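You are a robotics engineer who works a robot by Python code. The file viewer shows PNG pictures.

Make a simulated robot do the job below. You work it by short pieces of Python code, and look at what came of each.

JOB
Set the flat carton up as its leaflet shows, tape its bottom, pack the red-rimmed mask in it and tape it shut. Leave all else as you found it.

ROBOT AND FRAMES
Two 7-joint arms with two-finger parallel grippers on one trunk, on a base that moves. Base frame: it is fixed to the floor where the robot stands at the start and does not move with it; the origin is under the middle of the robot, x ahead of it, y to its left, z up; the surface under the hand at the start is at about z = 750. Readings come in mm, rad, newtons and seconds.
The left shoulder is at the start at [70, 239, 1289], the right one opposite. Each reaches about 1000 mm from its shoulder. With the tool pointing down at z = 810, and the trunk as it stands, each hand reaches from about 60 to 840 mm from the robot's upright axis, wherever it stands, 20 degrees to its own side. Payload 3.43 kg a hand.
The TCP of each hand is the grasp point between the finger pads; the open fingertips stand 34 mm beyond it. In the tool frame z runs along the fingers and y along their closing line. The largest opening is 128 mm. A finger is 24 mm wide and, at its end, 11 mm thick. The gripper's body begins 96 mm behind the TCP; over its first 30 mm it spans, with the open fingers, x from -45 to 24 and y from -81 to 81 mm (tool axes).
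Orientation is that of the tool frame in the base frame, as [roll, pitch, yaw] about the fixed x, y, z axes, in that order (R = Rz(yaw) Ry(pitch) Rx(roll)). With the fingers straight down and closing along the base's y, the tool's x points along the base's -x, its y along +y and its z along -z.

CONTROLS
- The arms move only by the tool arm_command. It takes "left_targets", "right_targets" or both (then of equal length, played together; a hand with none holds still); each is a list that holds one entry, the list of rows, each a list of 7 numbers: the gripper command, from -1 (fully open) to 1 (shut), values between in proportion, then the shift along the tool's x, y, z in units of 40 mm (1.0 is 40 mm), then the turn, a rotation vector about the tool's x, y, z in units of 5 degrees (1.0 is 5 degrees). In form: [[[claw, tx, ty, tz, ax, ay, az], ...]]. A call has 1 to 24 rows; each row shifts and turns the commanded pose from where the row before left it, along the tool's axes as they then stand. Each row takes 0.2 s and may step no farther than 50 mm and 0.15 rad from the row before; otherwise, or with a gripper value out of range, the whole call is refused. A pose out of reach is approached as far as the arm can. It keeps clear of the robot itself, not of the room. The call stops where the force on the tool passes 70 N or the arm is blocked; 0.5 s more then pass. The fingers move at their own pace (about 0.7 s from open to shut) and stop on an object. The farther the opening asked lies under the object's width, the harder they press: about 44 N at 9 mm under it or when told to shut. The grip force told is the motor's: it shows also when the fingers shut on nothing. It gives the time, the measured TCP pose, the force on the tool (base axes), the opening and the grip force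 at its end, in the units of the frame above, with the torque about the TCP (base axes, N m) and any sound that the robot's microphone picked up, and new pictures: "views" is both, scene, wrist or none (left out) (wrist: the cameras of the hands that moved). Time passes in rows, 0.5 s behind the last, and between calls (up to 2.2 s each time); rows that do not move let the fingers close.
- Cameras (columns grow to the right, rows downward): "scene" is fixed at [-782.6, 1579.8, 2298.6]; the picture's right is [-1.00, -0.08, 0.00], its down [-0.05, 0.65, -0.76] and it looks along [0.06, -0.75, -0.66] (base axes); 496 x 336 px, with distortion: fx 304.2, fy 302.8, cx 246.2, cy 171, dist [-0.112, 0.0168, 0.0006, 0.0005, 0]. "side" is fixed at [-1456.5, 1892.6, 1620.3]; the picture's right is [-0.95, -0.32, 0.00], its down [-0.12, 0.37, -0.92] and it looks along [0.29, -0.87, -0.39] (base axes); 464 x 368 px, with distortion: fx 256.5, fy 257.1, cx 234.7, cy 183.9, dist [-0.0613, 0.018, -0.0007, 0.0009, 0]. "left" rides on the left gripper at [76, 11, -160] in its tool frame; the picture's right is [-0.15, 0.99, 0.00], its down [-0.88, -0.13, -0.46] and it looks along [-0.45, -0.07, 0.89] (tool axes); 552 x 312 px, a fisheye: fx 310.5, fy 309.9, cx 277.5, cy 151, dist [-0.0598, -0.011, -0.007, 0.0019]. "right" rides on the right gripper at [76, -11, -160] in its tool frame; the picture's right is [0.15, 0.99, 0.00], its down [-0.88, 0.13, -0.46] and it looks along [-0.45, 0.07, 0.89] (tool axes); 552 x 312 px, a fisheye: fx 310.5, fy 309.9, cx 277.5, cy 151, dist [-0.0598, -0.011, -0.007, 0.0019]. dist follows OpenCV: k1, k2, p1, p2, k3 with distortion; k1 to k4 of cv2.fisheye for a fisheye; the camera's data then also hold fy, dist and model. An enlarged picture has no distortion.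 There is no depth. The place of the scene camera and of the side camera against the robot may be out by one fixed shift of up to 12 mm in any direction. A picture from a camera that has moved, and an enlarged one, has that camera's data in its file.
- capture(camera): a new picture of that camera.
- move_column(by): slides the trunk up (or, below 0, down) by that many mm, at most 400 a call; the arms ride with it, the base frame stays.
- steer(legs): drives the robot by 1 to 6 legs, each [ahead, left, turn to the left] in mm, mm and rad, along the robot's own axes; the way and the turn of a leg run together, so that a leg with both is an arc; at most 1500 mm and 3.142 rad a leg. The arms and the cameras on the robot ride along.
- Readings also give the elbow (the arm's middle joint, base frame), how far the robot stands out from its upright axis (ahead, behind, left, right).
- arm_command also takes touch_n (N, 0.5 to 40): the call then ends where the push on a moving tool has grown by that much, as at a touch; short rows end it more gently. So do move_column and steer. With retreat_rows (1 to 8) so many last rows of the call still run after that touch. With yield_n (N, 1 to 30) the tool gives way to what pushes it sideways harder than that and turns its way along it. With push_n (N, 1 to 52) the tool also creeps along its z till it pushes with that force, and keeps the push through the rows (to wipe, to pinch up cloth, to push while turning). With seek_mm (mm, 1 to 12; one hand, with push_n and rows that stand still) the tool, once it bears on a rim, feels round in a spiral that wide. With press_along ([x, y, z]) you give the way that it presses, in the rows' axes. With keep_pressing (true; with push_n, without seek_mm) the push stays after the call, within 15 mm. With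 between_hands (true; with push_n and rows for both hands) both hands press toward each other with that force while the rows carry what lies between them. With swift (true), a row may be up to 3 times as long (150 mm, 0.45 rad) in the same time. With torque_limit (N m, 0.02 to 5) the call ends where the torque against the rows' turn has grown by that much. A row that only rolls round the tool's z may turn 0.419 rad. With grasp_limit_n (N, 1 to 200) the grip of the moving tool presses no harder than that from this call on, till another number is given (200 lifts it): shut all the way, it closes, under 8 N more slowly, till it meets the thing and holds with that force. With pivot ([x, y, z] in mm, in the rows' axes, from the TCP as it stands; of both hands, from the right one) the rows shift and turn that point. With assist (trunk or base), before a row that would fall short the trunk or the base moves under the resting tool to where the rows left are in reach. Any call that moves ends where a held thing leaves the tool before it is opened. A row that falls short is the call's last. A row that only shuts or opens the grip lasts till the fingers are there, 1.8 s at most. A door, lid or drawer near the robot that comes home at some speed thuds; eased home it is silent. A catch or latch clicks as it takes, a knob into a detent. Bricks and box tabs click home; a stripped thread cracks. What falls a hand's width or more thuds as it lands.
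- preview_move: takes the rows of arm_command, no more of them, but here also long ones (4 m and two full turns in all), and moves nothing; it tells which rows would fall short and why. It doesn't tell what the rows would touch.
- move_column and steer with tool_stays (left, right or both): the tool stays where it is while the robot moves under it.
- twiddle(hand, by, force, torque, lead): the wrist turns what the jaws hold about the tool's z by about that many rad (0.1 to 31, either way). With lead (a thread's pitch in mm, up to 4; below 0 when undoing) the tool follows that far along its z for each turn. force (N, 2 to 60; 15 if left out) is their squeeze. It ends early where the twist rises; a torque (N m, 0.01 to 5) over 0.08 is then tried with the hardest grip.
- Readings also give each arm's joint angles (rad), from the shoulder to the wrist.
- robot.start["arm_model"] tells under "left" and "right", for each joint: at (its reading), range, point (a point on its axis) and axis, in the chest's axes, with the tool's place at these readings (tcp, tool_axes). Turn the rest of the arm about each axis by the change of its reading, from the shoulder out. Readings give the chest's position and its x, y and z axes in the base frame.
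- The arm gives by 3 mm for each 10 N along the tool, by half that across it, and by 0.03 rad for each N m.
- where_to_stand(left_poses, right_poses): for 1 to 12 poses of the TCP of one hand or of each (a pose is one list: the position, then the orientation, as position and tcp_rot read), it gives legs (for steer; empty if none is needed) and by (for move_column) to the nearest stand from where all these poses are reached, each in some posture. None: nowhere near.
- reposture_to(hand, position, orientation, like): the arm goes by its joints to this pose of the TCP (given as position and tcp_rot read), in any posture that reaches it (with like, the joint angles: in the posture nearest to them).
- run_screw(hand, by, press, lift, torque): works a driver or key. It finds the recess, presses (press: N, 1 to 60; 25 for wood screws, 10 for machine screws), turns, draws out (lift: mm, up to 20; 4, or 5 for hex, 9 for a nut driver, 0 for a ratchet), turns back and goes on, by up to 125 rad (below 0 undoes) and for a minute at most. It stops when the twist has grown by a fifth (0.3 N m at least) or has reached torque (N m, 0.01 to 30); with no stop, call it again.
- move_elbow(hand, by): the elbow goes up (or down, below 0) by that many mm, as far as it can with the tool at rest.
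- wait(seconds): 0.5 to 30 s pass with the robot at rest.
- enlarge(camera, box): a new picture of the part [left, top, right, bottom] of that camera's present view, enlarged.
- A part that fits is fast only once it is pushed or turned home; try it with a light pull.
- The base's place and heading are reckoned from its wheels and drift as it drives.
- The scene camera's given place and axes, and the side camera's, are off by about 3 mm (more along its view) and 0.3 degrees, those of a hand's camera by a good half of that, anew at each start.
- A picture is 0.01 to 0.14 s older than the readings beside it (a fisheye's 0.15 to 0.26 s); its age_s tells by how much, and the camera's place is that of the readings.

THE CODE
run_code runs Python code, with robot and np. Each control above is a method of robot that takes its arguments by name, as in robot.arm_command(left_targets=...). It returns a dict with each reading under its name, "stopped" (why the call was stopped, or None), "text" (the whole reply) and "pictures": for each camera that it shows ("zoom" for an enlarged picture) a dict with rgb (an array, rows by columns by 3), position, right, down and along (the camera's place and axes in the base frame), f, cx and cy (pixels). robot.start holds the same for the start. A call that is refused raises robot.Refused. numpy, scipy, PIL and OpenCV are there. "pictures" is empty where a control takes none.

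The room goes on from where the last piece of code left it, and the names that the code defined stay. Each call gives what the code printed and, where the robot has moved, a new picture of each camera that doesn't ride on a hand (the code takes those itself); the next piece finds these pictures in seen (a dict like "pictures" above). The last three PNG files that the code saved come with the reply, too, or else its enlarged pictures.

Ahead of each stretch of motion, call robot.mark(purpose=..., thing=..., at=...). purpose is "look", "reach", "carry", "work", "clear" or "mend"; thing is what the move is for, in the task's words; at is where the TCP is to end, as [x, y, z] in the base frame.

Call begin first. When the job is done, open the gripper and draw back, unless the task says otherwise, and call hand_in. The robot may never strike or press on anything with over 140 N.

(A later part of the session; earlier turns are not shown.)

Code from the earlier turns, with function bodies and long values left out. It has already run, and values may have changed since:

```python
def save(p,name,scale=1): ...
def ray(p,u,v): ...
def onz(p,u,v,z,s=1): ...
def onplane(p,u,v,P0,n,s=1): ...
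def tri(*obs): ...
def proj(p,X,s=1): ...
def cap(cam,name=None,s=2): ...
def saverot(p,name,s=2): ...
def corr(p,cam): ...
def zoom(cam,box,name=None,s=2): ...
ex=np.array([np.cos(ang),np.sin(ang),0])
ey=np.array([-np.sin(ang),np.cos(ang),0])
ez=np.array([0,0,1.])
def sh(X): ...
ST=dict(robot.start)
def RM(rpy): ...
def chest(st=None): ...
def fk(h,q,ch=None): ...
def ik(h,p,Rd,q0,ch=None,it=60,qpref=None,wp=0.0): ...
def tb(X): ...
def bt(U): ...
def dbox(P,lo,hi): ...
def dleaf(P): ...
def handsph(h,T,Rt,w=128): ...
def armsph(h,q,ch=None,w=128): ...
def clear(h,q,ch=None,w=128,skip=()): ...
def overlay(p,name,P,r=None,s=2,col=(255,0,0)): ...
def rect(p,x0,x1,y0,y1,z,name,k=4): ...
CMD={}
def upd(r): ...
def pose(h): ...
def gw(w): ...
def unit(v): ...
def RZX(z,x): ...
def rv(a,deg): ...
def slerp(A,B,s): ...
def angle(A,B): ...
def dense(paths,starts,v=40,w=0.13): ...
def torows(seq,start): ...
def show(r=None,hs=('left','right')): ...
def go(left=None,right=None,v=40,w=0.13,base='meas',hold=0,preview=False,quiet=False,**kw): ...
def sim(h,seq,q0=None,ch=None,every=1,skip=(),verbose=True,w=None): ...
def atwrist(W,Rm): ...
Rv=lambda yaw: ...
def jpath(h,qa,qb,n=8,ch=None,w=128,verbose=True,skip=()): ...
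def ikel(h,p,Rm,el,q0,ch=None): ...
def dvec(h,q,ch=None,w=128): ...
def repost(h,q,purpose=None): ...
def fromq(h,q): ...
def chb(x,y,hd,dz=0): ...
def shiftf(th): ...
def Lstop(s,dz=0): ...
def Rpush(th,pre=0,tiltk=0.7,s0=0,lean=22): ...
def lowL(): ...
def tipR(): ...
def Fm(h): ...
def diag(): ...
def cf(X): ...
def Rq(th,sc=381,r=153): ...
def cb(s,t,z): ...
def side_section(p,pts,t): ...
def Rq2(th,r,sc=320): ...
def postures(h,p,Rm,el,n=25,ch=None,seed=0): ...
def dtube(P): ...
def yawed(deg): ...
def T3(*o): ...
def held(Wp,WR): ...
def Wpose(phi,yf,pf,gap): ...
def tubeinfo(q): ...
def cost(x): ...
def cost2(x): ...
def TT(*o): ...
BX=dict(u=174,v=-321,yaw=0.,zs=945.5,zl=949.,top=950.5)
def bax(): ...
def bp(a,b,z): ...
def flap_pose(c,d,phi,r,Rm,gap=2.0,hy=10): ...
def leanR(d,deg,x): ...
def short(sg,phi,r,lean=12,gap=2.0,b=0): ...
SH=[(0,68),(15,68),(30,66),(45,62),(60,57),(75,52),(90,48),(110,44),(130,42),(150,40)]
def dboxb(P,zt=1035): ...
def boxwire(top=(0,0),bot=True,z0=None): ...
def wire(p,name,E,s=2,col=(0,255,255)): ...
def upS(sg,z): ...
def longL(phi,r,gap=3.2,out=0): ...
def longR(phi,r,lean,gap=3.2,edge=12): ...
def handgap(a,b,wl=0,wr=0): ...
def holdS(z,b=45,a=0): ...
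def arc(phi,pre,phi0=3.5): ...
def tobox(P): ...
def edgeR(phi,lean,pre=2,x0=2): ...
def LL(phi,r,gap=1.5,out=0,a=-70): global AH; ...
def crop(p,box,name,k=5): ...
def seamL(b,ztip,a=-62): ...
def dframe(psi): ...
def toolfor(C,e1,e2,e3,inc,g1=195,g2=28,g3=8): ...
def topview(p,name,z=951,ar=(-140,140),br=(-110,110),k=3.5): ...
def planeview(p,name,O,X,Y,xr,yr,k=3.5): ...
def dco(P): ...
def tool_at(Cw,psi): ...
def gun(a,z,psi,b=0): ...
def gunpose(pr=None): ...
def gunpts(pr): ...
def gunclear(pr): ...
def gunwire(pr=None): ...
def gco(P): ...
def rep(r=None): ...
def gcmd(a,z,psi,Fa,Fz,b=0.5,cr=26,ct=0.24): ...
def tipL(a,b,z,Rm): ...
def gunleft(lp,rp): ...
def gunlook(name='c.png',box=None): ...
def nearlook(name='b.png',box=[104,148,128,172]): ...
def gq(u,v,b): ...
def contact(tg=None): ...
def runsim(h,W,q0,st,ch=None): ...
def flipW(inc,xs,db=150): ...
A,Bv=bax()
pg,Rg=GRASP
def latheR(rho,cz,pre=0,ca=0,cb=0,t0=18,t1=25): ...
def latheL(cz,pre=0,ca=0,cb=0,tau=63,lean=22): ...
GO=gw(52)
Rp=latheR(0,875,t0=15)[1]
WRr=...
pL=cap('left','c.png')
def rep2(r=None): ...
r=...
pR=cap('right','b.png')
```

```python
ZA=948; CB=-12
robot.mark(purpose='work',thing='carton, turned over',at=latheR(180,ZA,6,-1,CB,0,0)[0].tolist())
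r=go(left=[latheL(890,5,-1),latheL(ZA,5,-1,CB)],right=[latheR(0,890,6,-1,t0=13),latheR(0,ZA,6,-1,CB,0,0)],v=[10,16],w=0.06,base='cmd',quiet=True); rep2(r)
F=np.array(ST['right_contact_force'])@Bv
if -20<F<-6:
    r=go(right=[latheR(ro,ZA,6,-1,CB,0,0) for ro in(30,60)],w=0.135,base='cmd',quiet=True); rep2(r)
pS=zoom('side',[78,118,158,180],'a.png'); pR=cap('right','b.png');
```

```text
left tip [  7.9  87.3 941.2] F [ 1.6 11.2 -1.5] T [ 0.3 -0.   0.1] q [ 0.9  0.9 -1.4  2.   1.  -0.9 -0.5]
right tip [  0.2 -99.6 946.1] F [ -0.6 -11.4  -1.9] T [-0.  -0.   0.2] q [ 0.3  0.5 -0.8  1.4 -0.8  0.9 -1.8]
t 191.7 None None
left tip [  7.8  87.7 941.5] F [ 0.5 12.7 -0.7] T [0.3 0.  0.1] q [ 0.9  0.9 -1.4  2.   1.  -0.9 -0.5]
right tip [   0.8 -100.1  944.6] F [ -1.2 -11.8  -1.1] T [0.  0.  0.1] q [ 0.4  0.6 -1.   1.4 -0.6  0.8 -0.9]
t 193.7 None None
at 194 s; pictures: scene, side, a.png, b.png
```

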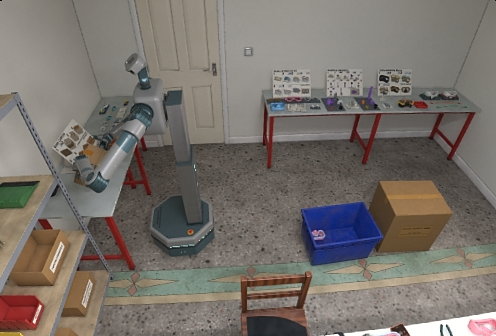

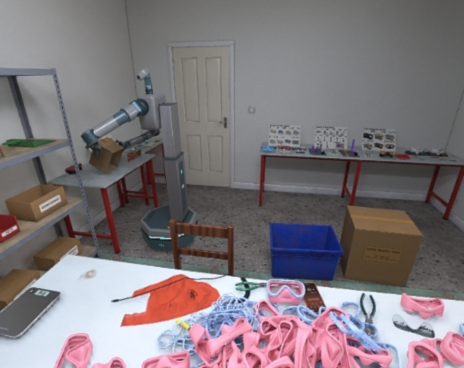

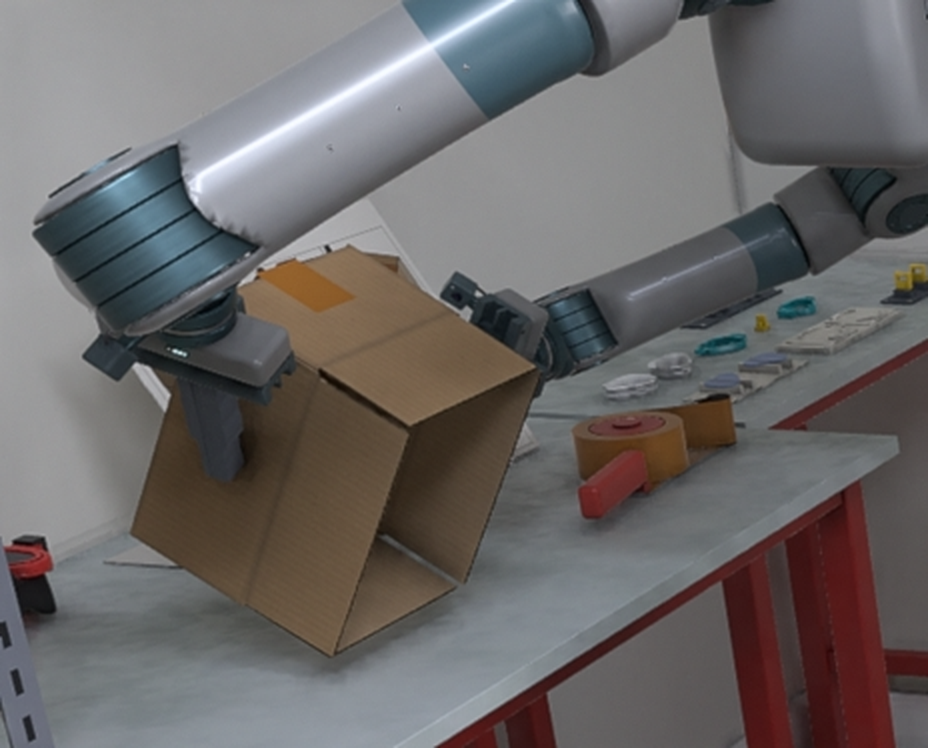

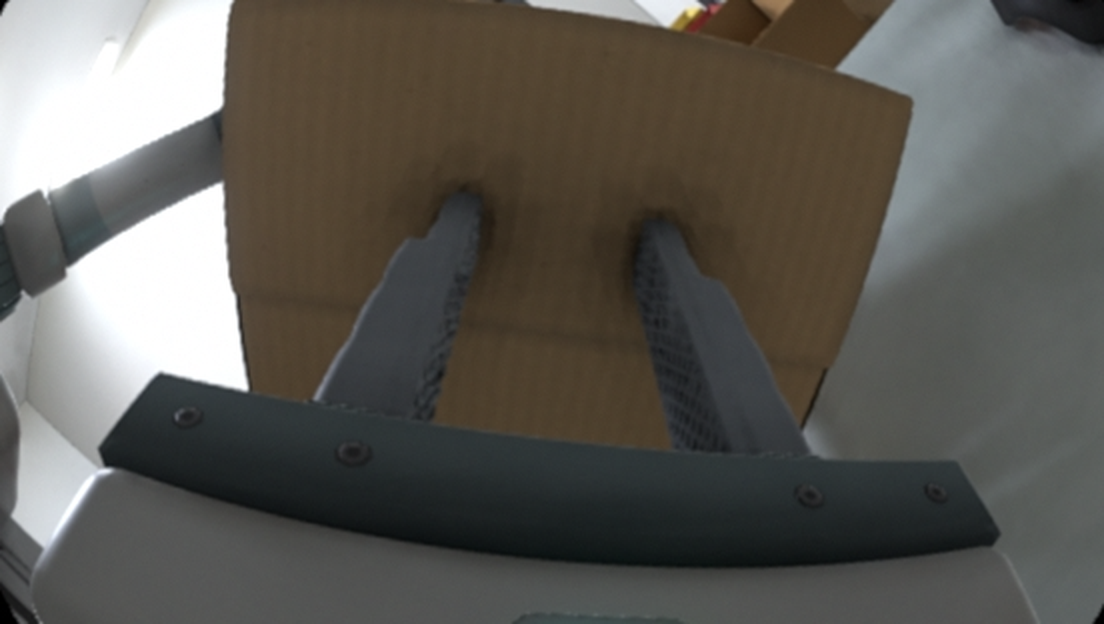

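```python
r=go(right=[latheR(ro,ZA,6,-1,CB,0,0) for ro in(90,120,150,180)],w=0.135,base='cmd',quiet=True); rep2(r)
F=np.array(ST['right_contact_force'])@Bv
print(r['text'][-200:])
pS=zoom('side',[78,118,158,180],'a.png'); pR=cap('right','b.png')
WR2=[latheR(180,900,6,-1,CB,0,13),latheR(180,845,6,-1,CB,0,27),latheR(180,826,6,-1,CB,0,28)]
q=runsim('right',[w_+(GO,) for w_ in WR2],ST['right_joint angles'],pose('right'))
```

```text
left tip [  6.   87.4 942.6] F [ 1.  11.7  0.3] T [ 0.3 -0.1  0.2] q [ 0.9  0.9 -1.4  2.   1.  -0.9 -0.5]
right tip [   0.6 -100.3  944.4] F [  0.2 -12.1  -1.5] T [-0.2  0.   0.1] q [ 0.7  0.7 -1.5  1.4  0.   0.7  0.7]
t 197.3 None None
 out: [590.0, 299.0, 645.0, 565.0]
chest position: [-66.9, -128.1, 1388.0]
chest axes: [[0.9785, 0.206, -0.0036], [-0.206, 0.9785, -0.0003], [0.0035, 0.0011, 1.0]]
stops so far: 1, the hardest at 75 N
   [461. -63. 908.] err 0 elb [ 352. -538. 1153.] wr [ 482. -292.  961.] [0.84, 0.69, -1.65, 1.47, -0.05, 0.55, 0.85] [('table', (93, 83)), ('leaf', (192, 56))]
   [461. -63. 860.] err 0 elb [ 383. -516. 1180.] wr [ 480. -272.  968.] [0.98, 0.64, -1.87, 1.49, -0.13, 0.35, 0.99] [('table', (87, 53)), ('leaf', (181, 56))]
   [461. -63. 842.] err 0 elb [ 381. -508. 1171.] wr [ 480. -270.  953.] [0.96, 0.62, -1.87, 1.44, -0.13, 0.36, 0.98] [('table', (68, 53)), ('leaf', (172, 56))]
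at 197 s; pictures: scene, side, a.png, b.png
```

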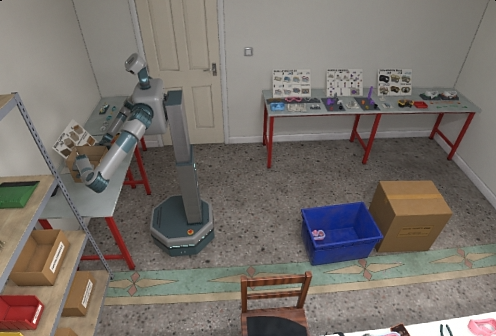

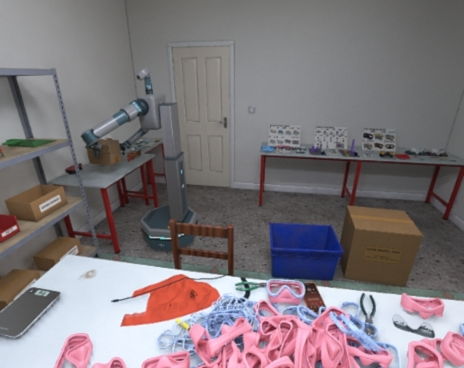

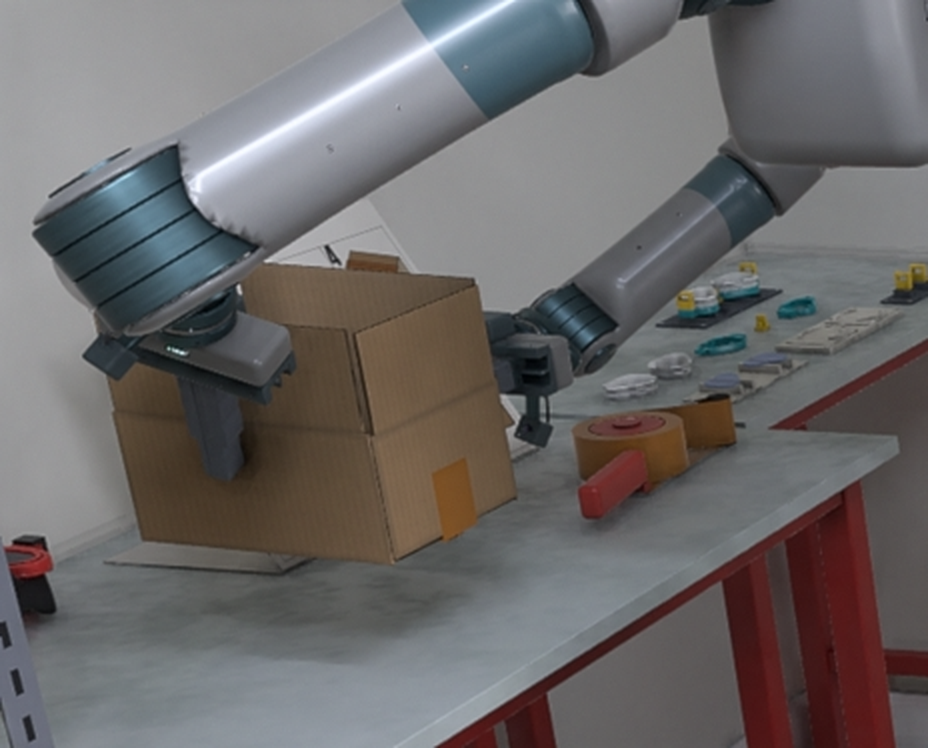

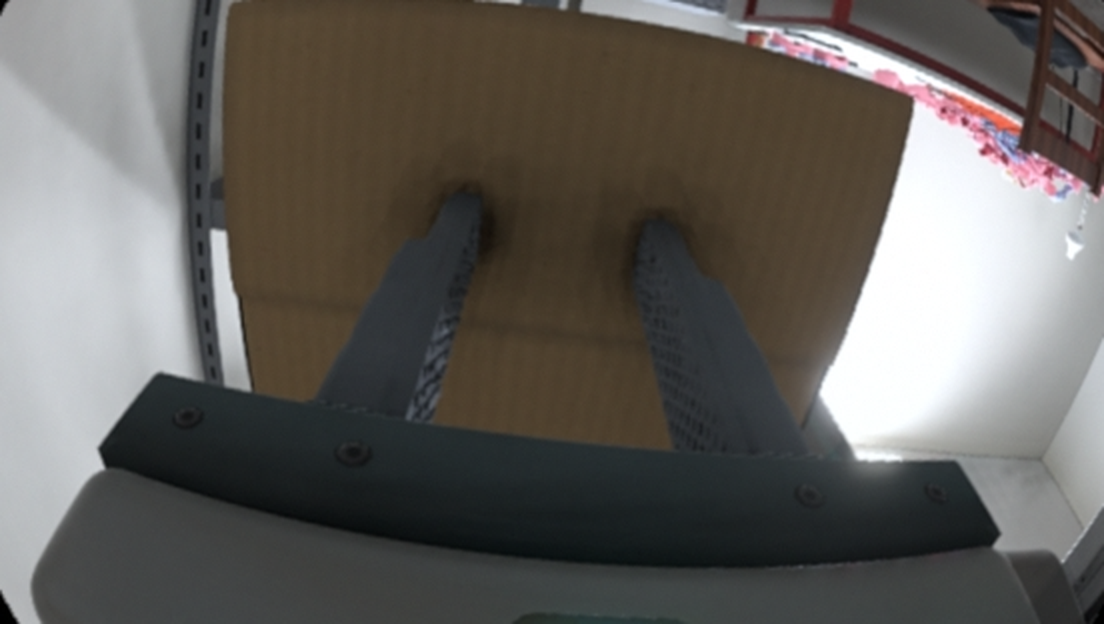

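```python
robot.mark(purpose='carry',thing='carton, set down open end up',at=latheR(180,828,6,-1,CB,0,24)[0].tolist())
r=go(left=[latheL(895,5,-1,CB),latheL(842,5,-1,CB),latheL(827,5,-1,CB)],right=[latheR(180,895,6,-1,CB,0,12),latheR(180,843,6,-1,CB,0,24),latheR(180,828,6,-1,CB,0,24)],v=[20,20,6],w=0.07,base='cmd',quiet=True,hold=1); rep2(r)
pS=zoom('side',[78,128,158,190],'a.png'); pC=zoom('scene',[62,135,132,205],'b.png')
```

```text
left tip [  8.7  86.7 824.2] F [ 0.6 11.4  3.7] T [ 0.2 -0.   0.1] q [ 0.8  0.8 -1.4  1.8  0.9 -0.7 -0.6]
right tip [   0.5 -106.6  827.1] F [ -1.1 -14.2   3.7] T [ 0.1  0.  -0. ] q [ 0.9  0.7 -1.8  1.4 -0.1  0.4  0.9]
t 199.6 None None
at 200 s; pictures: scene, side, a.png, b.png
```

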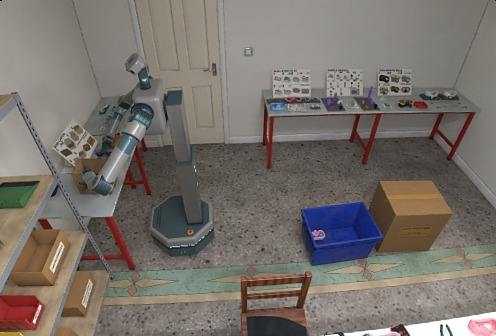

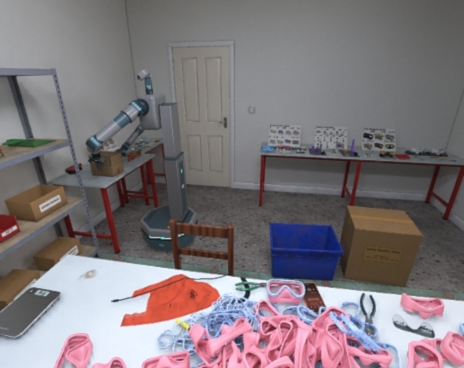

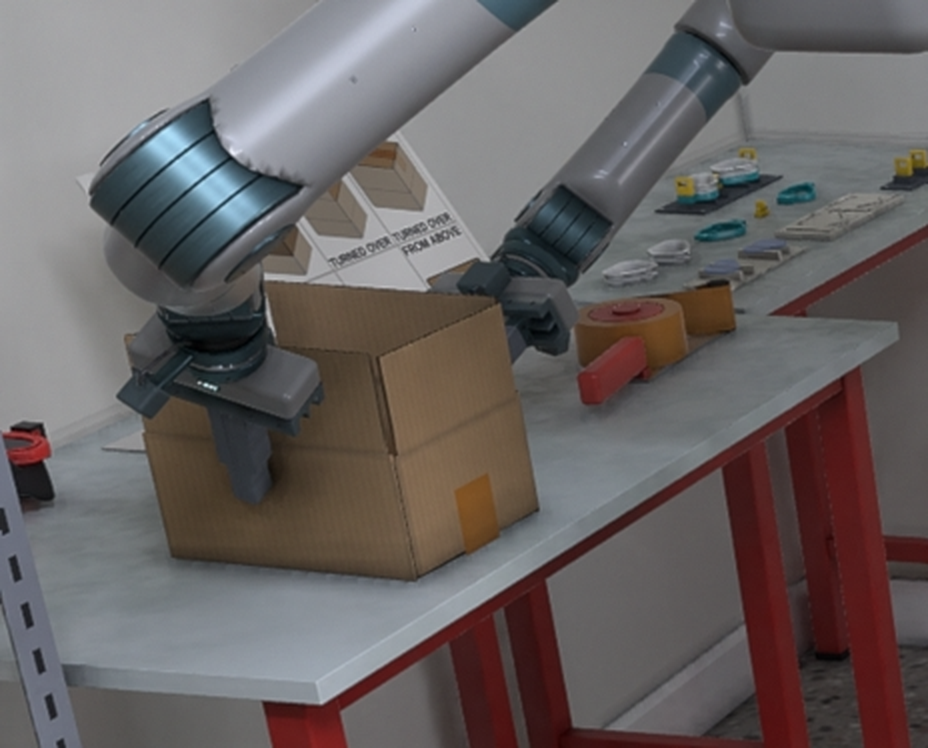

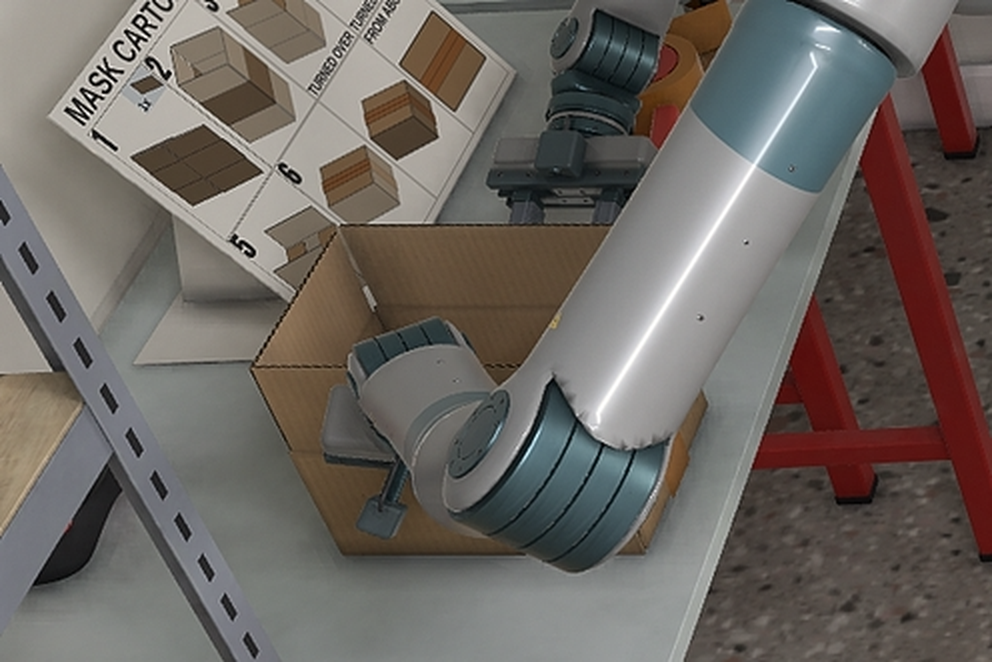

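```python
print(SH)
pLm=cap('left','a.png'); pSm=zoom('side',[62,155,92,179],'b.png'); pCm=zoom('scene',[45,165,80,195],'c.png')
```

```text
[(0, 68), (15, 68), (30, 66), (45, 62), (60, 57), (75, 52), (90, 48), (110, 44), (130, 42), (150, 40)]
at 200 s; pictures: a.png, b.png, c.png
```

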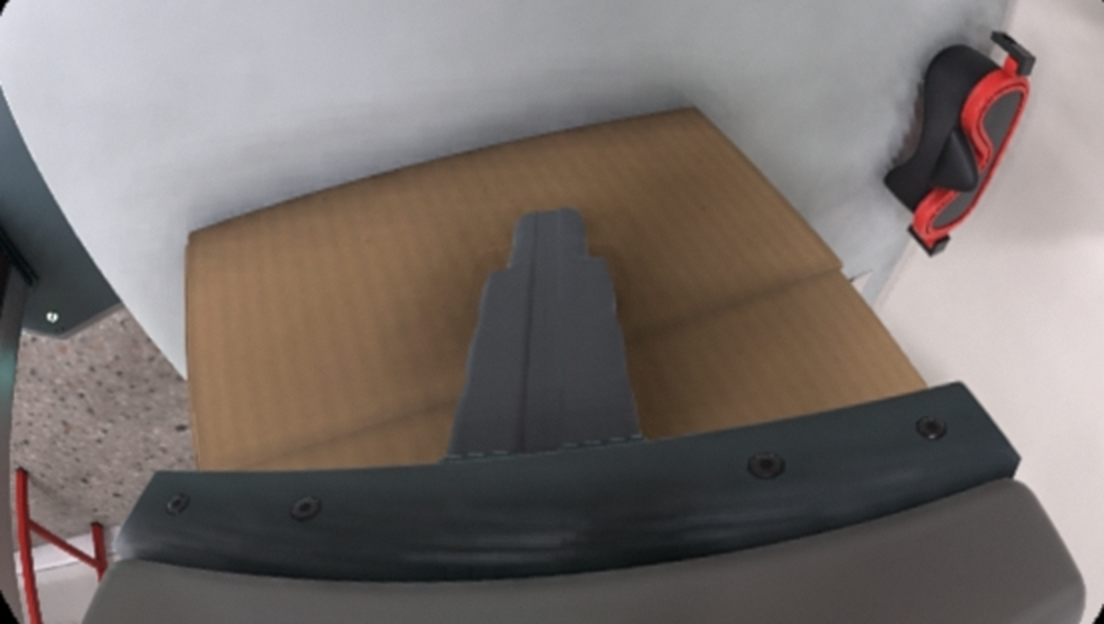

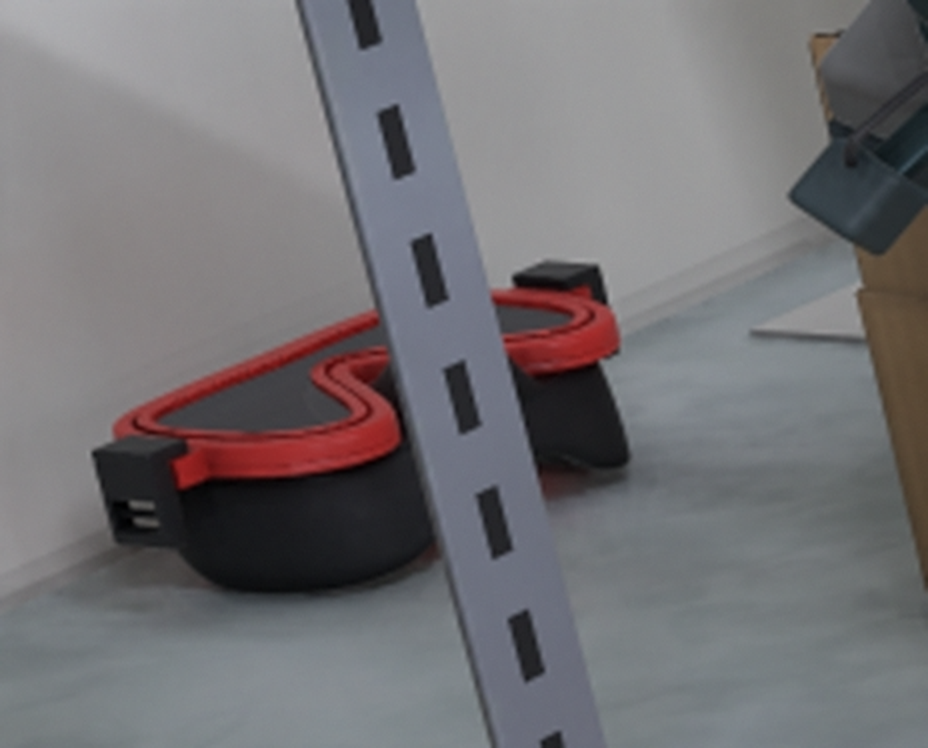

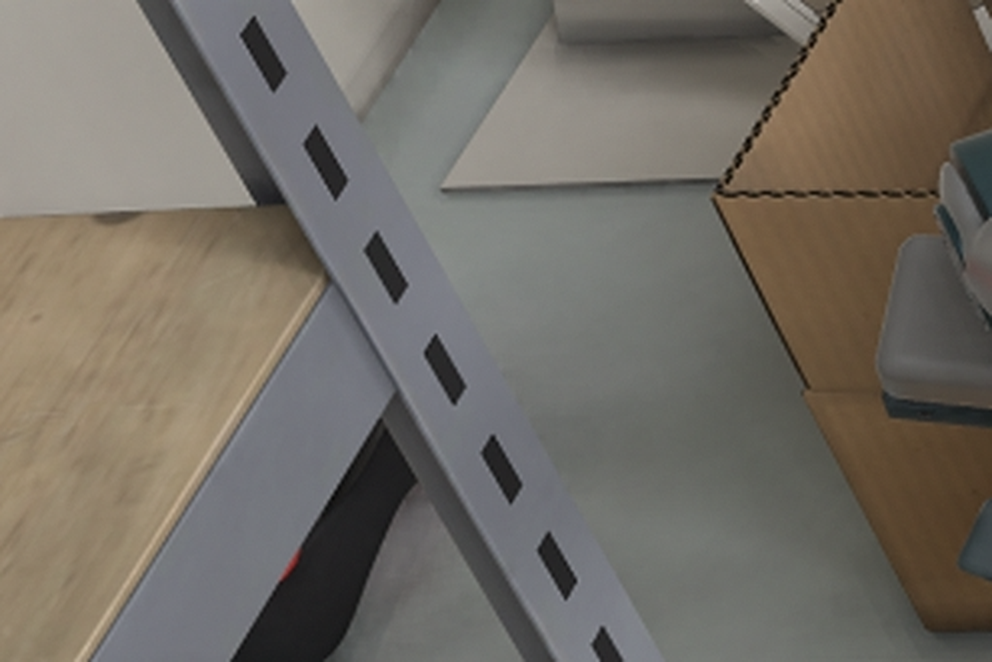

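```python
pLz=zoom('left',[420,5,540,135],'a.png')
```

```text
at 200 s; pictures: a.png
```

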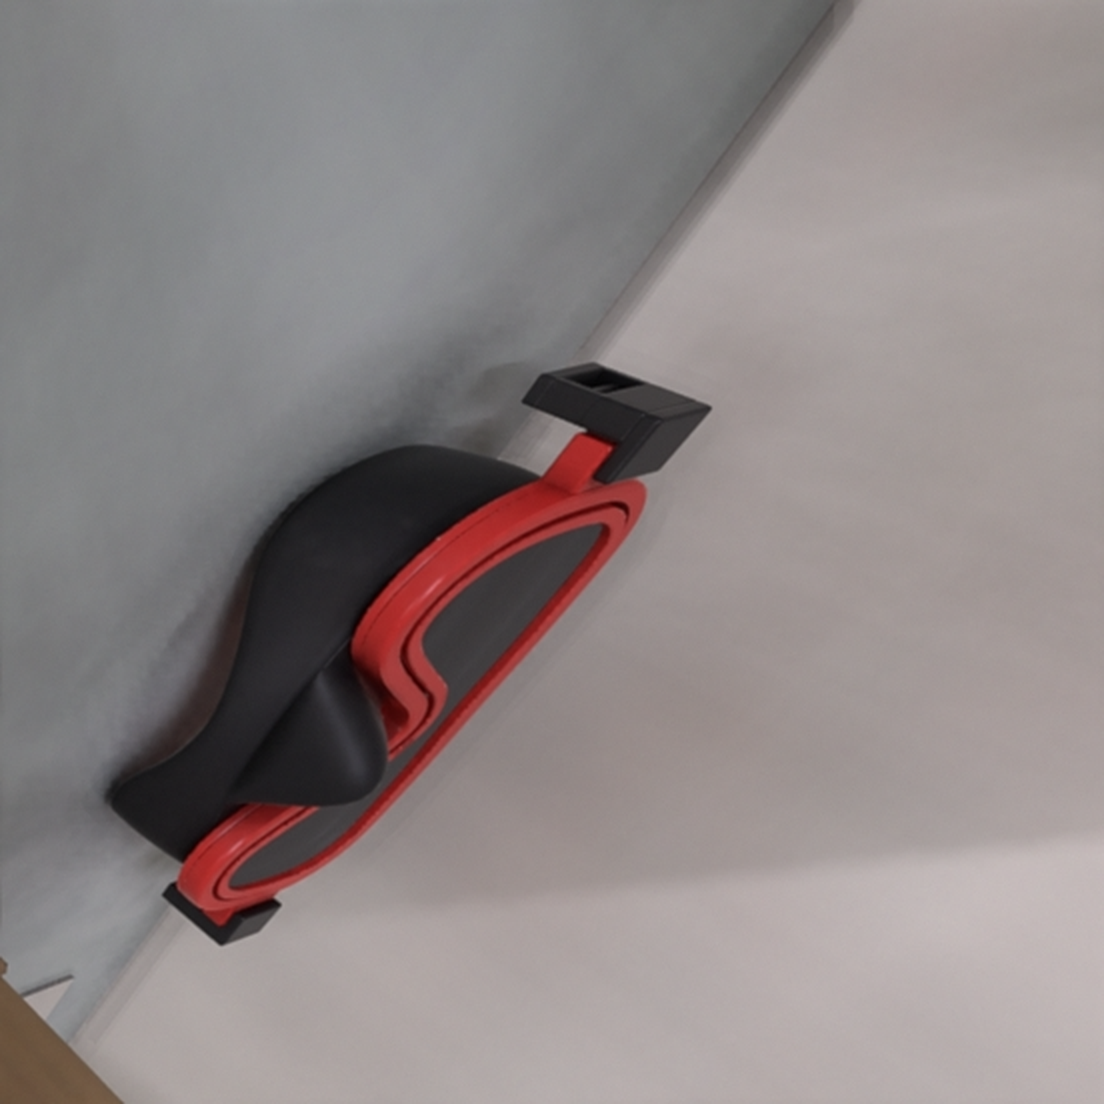

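```python
for nm,o in dict(Lb_outer_far=((pLz,710,407,2),(pSm,93,451,2)),Lb_outer_near=((pLz,651,415,2),(pSm,155,453,2)),Lb_inner_near=((pLz,607,483,2),(pSm,186,441,2)),Rb_outer_near=((pLz,222,945,2),(pSm,598,265,2)),notch=((pLz,446,690,2),(pSm,311,374,2))).items():
    X,e=tri(*o); print(nm,tb(X).round(1),np.round(e,1))
planeview(pSm,'a.png',bt([0,0,809]),ex,ey,(440,610),(-330,-70),3.5);
planeview(pLz,'b.png',bt([0,0,809]),ex,ey,(440,610),(-330,-70),3.5);
```

```text
Lb_outer_far [ 540.7 -166.3  812.9] [0.8 0.8]
Lb_outer_near [ 515.  -164.1  813.4] [2. 2.]
Lb_inner_near [ 520.5 -181.9  812.3] [0.6 0.6]
Rb_outer_near [ 520.4 -367.1  812.5] [0.8 0.8]
notch [ 534.8 -251.8  810.4] [1.1 1.1]
at 200 s; pictures: a.png, b.png
```

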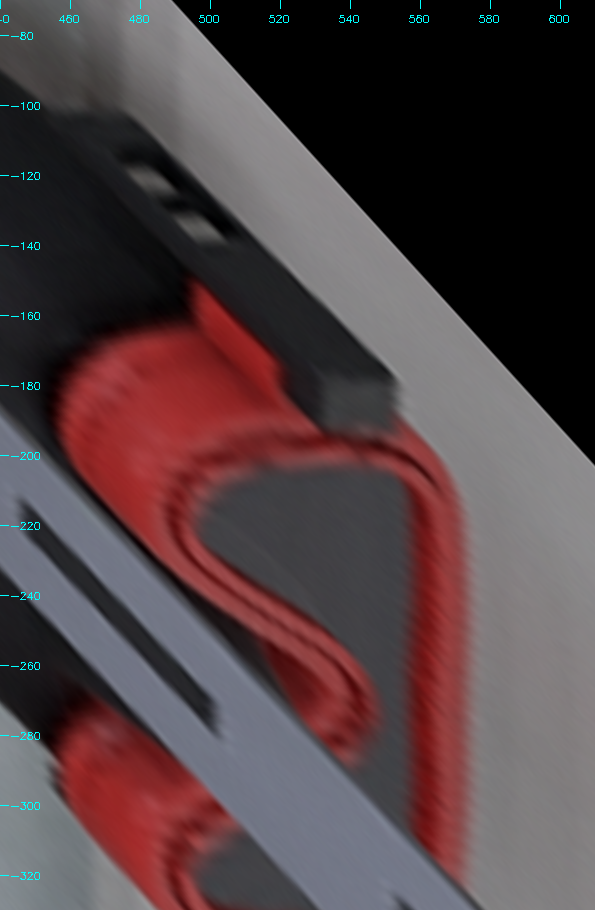

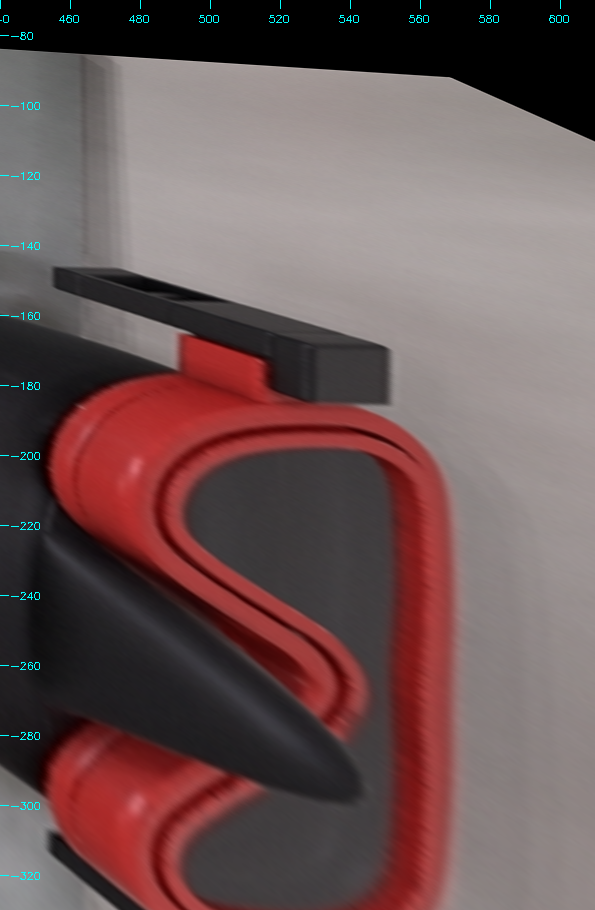

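```python
o=bp(0,CB-1,0); U=tb(o); BX['u'],BX['v']=U[0],U[1]; A,Bv=bax(); print(BX)
hd=0.209; DRV=170; fw=np.array([np.cos(hd),np.sin(hd),0]); DZ=-90
Rv=RZX(-ez,ey)
MG=bt([524,-315,824.])
def RR(rho,tau): return rv(A,-tau)@rv(Bv,rho)@RZX(Bv,ez)
def tipP(a,b,z,Rm): return (bp(a,b,z)-34*Rm[:,2],Rm)
pl,Rl=CMD['left']; pr_,Rr=CMD['right']
pre=MG+[0,0,110-DZ]-DRV*fw
WLl=[(pl+16*Bv+[0,0,4],Rl,1),(pl+20*Bv+[0,0,95],Rl,1),tipP(25,100,985,slerp(Rl,Rv,.3))+(0.5,),tipP(110,30,1005,slerp(Rl,Rv,.8))+(-0.5,),(pre,Rv,-1)]
WRr=[(pr_-18*Bv+[0,0,4],Rr,GO),tipP(0,-150,900,RR(168,24))+(GO,),tipP(20,-200,985,RR(110,28))+(0.6,),tipP(20,-225,1050,RR(50,42))+(1,),tipP(0,-230,1075,RR(0,65))+(1,)]
ql=runsim('left',WLl,ST['left_joint angles'],pose('left')); qr=runsim('right',WRr,ST['right_joint angles'],pose('right'))
c0=(np.array(ST['chest position']),np.array(ST['chest axes']).T); print(chest(ST)[1],c0[1])
ch0=chest(ST)
for d,dz in((0,0),(85,0),(170,0),(170,DZ)):
    ch=(ch0[0]+d*fw+[0,0,dz],ch0[1])
    for h,q in(('left',ql),('right',qr)): print(d,dz,h,sorted(clear(h,q,ch,128).items(),key=lambda t:t[1][0])[:3])
q=runsim('left',[(MG,Rv,-1)],ql,(MG+[0,0,110],Rv),ch)
print([round(handgap(a_[:2],b_[:2],128,52)) for a_,b_ in zip(WLl,WRr)])
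```

```text
{'u': np.float64(167.0658363745593), 'v': np.float64(-296.9548990928801), 'yaw': -3.2499999999999996, 'zs': 943, 'zl': 949.5, 'top': 950.5}
   [435. 177. 854.] err 0 elb [  97.  465. 1182.] wr [ 338.  268. 1049.] [0.8, 0.87, -1.45, 1.78, 0.96, -0.62, -0.6] [('post', (64, 83)), ('post2', (64, 83))]
   [434. 181. 945.] err 0 elb [  92.  489. 1225.] wr [ 337.  272. 1140.] [0.91, 0.96, -1.41, 1.96, 1.03, -0.77, -0.55] [('post', (62, 83)), ('post2', (62, 83))]
   [ 458.  164. 1016.] err 0 elb [ 154.  473. 1259.] wr [ 388.  230. 1232.] [1.12, 0.86, -1.4, 1.98, 1.17, -1.11, -0.49] [('post', (68, 83)), ('board', (68, 83))]
   [ 556.   95. 1039.] err 0 elb [ 294.  351. 1287.] wr [ 536.  115. 1273.] [1.31, 0.45, -1.46, 1.53, 1.32, -1.43, -0.55] [('post', (46, 11)), ('post2', (46, 11))]
   [ 641.   52. 1024.] err 0 elb [ 353.  225. 1296.] wr [ 641.   52. 1260.] [1.35, 0.12, -1.5, 0.96, 1.37, -1.48, -0.79] [('post', (105, 9)), ('post2', (105, 9))]
   [463. -81. 846.] err 0 elb [ 365. -526. 1159.] wr [ 482. -296.  942.] [0.9, 0.66, -1.79, 1.42, -0.12, 0.45, 0.92] [('table', (67, 83)), ('leaf', (172, 56))]
   [ 468. -127.  914.] err 0 elb [ 361. -583. 1211.] wr [ 488. -342. 1010.] [1.0, 0.82, -1.8, 1.61, -0.21, 0.44, 0.85] [('table', (138, 53)), ('leaf', (213, 56))]
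   [ 493. -174. 1001.] err 0 elb [ 345. -633. 1266.] wr [ 512. -382. 1112.] [1.11, 0.98, -1.7, 1.76, -0.6, 0.51, 0.31] [('table', (217, 53)), ('leaf', (232, 83))]
   [ 494. -195. 1073.] err 0 elb [ 350. -649. 1333.] wr [ 510. -369. 1231.] [1.37, 1.05, -1.75, 1.94, -1.13, 0.63, -0.06] [('table', (286, 52)), ('leaf', (289, 53))]
   [ 474. -191. 1106.] err 0 elb [ 389. -607. 1388.] wr [ 483. -290. 1320.] [1.6, 0.92, -1.81, 2.09, -1.52, 0.96, -0.34] [('leaf', (321, 52)), ('table', (322, 52))]
[[ 1.  -0.2  0. ]
 [ 0.2  1.   0. ]
 [-0.   0.   1. ]] [[ 1.  -0.2  0. ]
 [ 0.2  1.   0. ]
 [-0.   0.   1. ]]
0 0 left [('post', (105, 9)), ('post2', (105, 9)), ('leaf', (139, 52))]
0 0 right [('leaf', (274, 52)), ('table', (322, 52)), ('wall', (378, 45))]
85 0 left [('post', (68, 9)), ('post2', (68, 9)), ('wall', (90, 78))]
85 0 right [('leaf', (201, 52)), ('wall', (293, 45)), ('table', (322, 52))]
170 0 left [('wall', (5, 78)), ('post', (65, 9)), ('post2', (76, 9))]
170 0 right [('leaf', (128, 52)), ('wall', (208, 45)), ('table', (322, 52))]
170 -90 left [('wall', (5, 78)), ('post', (65, 9)), ('board', (68, 9))]
170 -90 right [('leaf', (82, 52)), ('wall', (208, 45)), ('table', (232, 52))]
   [808.  87. 824.] err 0 elb [ 511.  222. 1150.] wr [ 808.   87. 1060.] [1.22, 0.04, -1.54, 0.74, 1.31, -1.33, -0.9] [('wall', (5, 78)), ('table', (40, 37))]
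[195, 246, 278, 212, 185]
at 200 s; pictures: none, as the robot has not moved
```

```python
Rv5=rv(ey,-5)@Rv; print(Rv5[:,2])
GM=gw(118)
pre=MG+[0,0,110-DZ]-DRV*fw-10*ex
WLl=[(pl+16*Bv+[0,0,4],Rl,1),(pl+18*Bv+[0,0,105],Rl,1),tipP(5,75,990,slerp(Rl,Rv5,.35))+(0.6,),tipP(70,-5,1005,slerp(Rl,Rv5,.8))+(-0.3,),(pre,Rv5,GM)]
WRr[-1]=tipP(-20,-240,1065,RR(0,65))+(1,)
ql=runsim('left',WLl,ST['left_joint angles'],pose('left'))
print([round(handgap(a_[:2],b_[:2],128,52)) for a_,b_ in zip(WLl,WRr)])
robot.mark(purpose='reach',thing='red-rimmed mask',at=MG.tolist())
r=go(left=WLl,right=WRr,v=[9,32,36,36,32],w=0.145,base='cmd')
pS=zoom('side',[68,108,158,190],'a.png'); pC=zoom('scene',[52,115,142,205],'b.png'); pL=cap('left','c.png')
```

```text
[ 0.1  0.  -1. ]
   [435. 177. 854.] err 0 elb [  97.  465. 1182.] wr [ 338.  268. 1049.] [0.8, 0.87, -1.45, 1.78, 0.96, -0.62, -0.6] [('post', (64, 83)), ('post2', (64, 83))]
   [435. 179. 955.] err 0 elb [  93.  490. 1229.] wr [ 338.  270. 1150.] [0.92, 0.96, -1.4, 1.98, 1.04, -0.78, -0.54] [('post', (63, 83)), ('post2', (63, 83))]
   [ 440.  137. 1021.] err 0 elb [ 162.  465. 1252.] wr [ 368.  197. 1238.] [1.1, 0.83, -1.4, 2.07, 1.08, -1.17, -0.37] [('post', (103, 83)), ('board', (103, 83))]
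   [ 517.   57. 1039.] err 0 elb [ 288.  352. 1272.] wr [ 480.   74. 1271.] [1.27, 0.45, -1.46, 1.74, 1.2, -1.46, -0.35] [('post', (62, 10)), ('post2', (62, 10))]
   [ 631.   51. 1024.] err 0 elb [ 343.  251. 1287.] wr [ 611.   48. 1259.] [1.32, 0.19, -1.48, 1.14, 1.26, -1.46, -0.67] [('post', (88, 9)), ('post2', (88, 9))]
[195, 245, 259, 175, 194]
t 207.4 stopped: None {"left joints allow a turn about the tool's z of": [2.269, -4.363], "right joints allow a turn about the tool's z of": [3.316, -2.618], 'stops so far': '1, the hardest at 75 N'}
  left [ 630.9   50.3 1024.8] z [0.09, 0.01, -1.0] x [-0.15, 0.99, -0.0] F [-1.1, -0.3, 0.8] T [-0.01, 0.05, -0.02] w 118.5 0.2 elb [343.7, 259.8, 1285.4] q [1.32, 0.2, -1.47, 1.18, 1.26, -1.46, -0.64]
  right [ 454.7 -204.5 1093.8] z [-0.04, 0.43, -0.9] x [-0.08, 0.9, 0.43] F [-0.5, -0.2, -0.3] T [0.03, -0.03, 0.0] w 0.0 33.7 elb [374.8, -623.0, 1379.5] q [1.57, 0.98, -1.82, 2.17, -1.58, 0.94, -0.3]
at 207 s; pictures: scene, side, a.png, b.png, c.png
```

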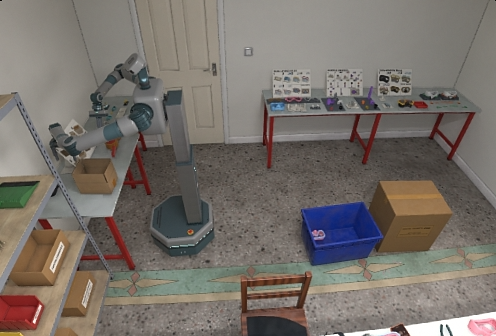

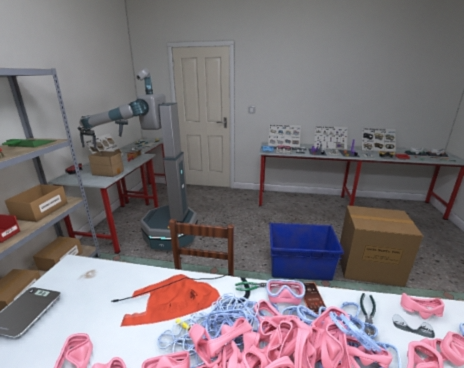

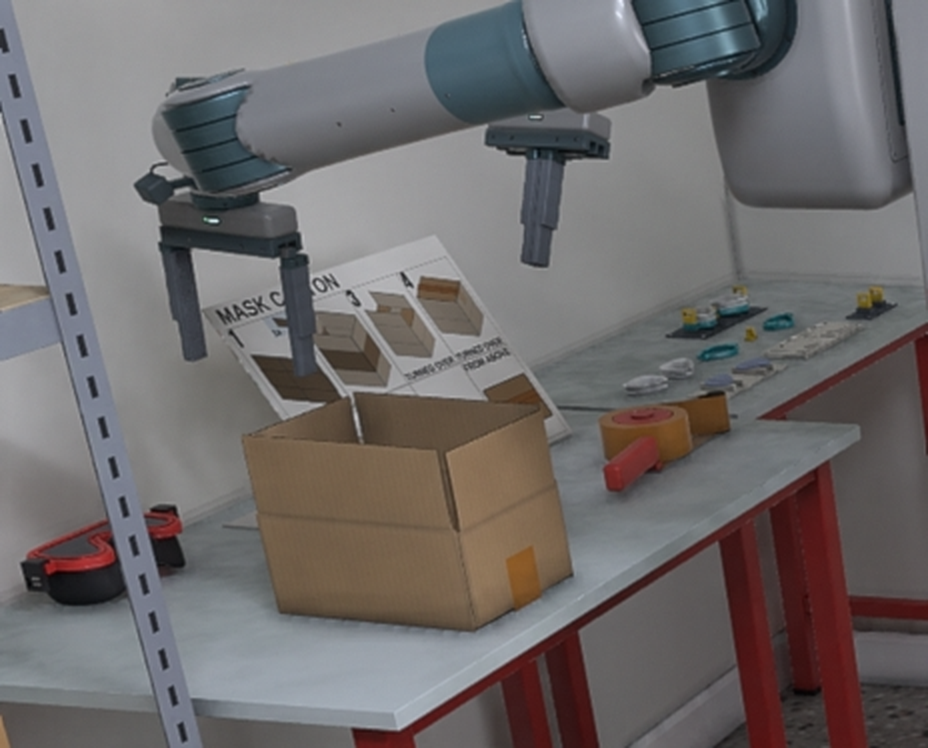

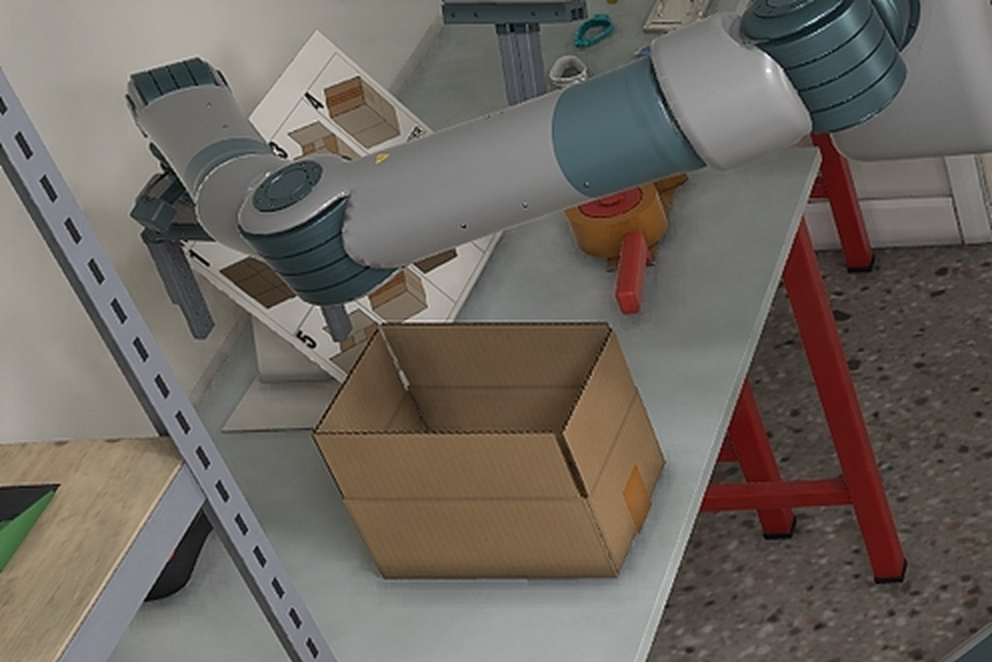

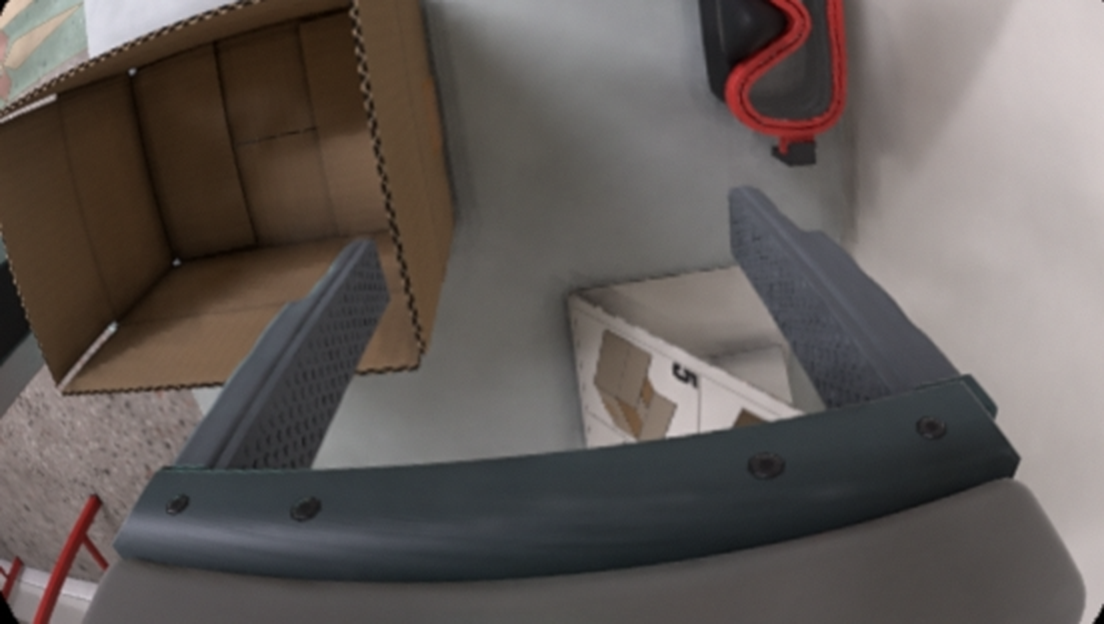

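```python
lf=np.array([-np.sin(hd),np.cos(hd),0]); ch0=chest(ST)
for lat in (0,-30):
    print([ (s,clear('left',np.array(ST['left_joint angles']),(ch0[0]+s*(165*fw+lat*lf),ch0[1]),118)['post'][0]) for s in (0,.25,.5,.75,1)])
ch=(ch0[0]+165*fw-30*lf+[0,0,DZ],ch0[1])
print(clear('left',np.array(ST['left_joint angles']),ch,118),clear('right',np.array(ST['right_joint angles']),ch,0))
q=runsim('left',[(MG,Rv5,GM)],ST['left_joint angles'],(pose('left')[0]+165*fw-30*lf+[0,0,DZ],Rv5),ch)
pLw=pL; planeview(pL,'a.png',bt([0,0,809]),ex,ey,(440,640),(-400,-200),4);
```

```text
[(0, 83), (0.25, 56), (0.5, 37), (0.75, 32), (1, 31)]
[(0, 83), (0.25, 62), (0.5, 51), (0.75, 54), (1, 60)]
{'post': (60, 9), 'board': (63, 9), 'top': (400, 5), 'pan': (118, 9), 'low': (360, 9), 'wall': (28, 52), 'table': (149, 37), 'rpost': (241, 12), 'post2': (70, 9), 'pan2': (222, 9), 'leaf': (77, 70)} {'post': (578, 83), 'board': (577, 83), 'top': (729, 83), 'pan': (633, 83), 'low': (609, 37), 'wall': (236, 80), 'table': (223, 52), 'rpost': (633, 53), 'post2': (582, 83), 'pan2': (738, 83), 'leaf': (157, 52)}
   [808.  87. 824.] err 0 elb [ 499.  240. 1143.] wr [ 787.   84. 1059.] [1.19, 0.16, -1.51, 0.94, 1.21, -1.28, -0.82] [('wall', (15, 78)), ('table', (39, 37))]
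at 207 s; pictures: a.png
```

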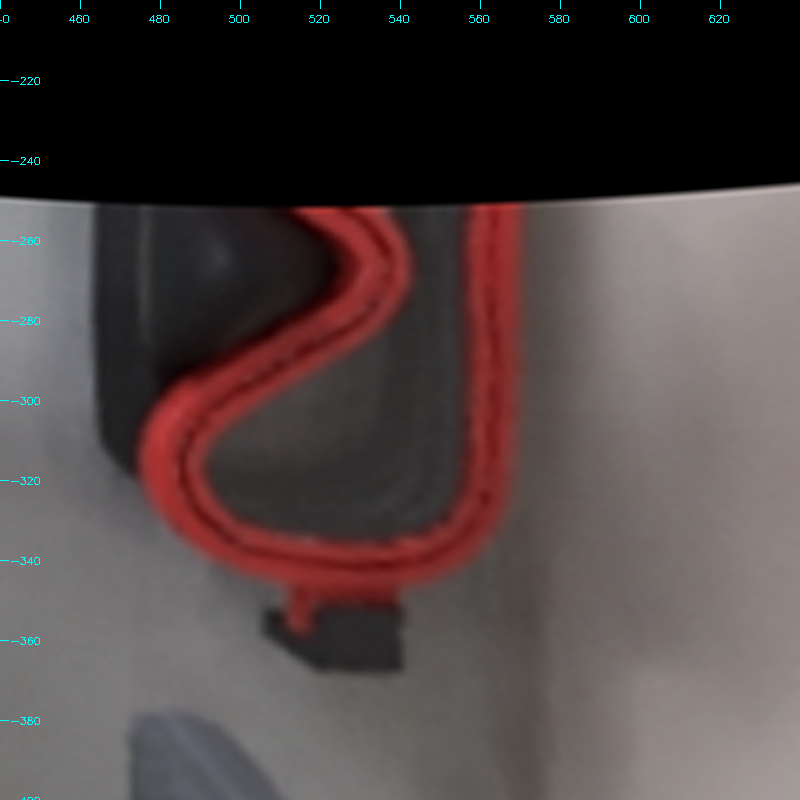

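```python
BASE0=list(ST['robot x, y, heading'])
r=robot.steer(legs=[[165,-30,0]]); upd(r); print(r['stopped'],r['robot x, y, heading'],r.get('heard'))
if not r['stopped']:
    r=robot.move_column(by=-90); upd(r); print(r['stopped'])
show(r,['left','right']); CMD['left']=pose('left'); CMD['right']=pose('right')
print(tb(pose('left')[0]),clear('left',np.array(ST['left_joint angles']),None,118))
pL=cap('left','a.png'); planeview(pL,'b.png',bt([0,0,807]),ex,ey,(440,640),(-400,-200),4); pS=zoom('side',[58,118,118,178],'c.png')
```

```text
None [92.8, -123.4, 0.213] None
None
t 211.7 stopped: None {'stops so far': '1, the hardest at 75 N'}
  left [795.1  57.5 936.1] z [0.09, 0.01, -1.0] x [-0.15, 0.99, -0.0] F [-0.1, -0.3, 1.1] T [0.02, 0.03, -0.01] w 118.5 0.0 elb [505.6, 265.4, 1197.5] q [1.32, 0.2, -1.46, 1.18, 1.25, -1.47, -0.65]
  right [ 617.7 -199.3 1003.6] z [-0.04, 0.43, -0.9] x [-0.08, 0.9, 0.43] F [0.5, 0.1, -0.3] T [-0.01, 0.02, -0.02] w 0.0 34.1 elb [539.3, -614.5, 1289.7] q [1.56, 0.98, -1.81, 2.17, -1.59, 0.94, -0.3]
[ 507.2 -342.8  936.1] {'post': (57, 9), 'board': (61, 9), 'top': (400, 5), 'pan': (117, 9), 'low': (359, 9), 'wall': (33, 52), 'table': (150, 37), 'rpost': (244, 12), 'post2': (66, 9), 'pan2': (220, 9), 'leaf': (80, 70)}
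at 212 s; pictures: scene, side, a.png, b.png, c.png
```

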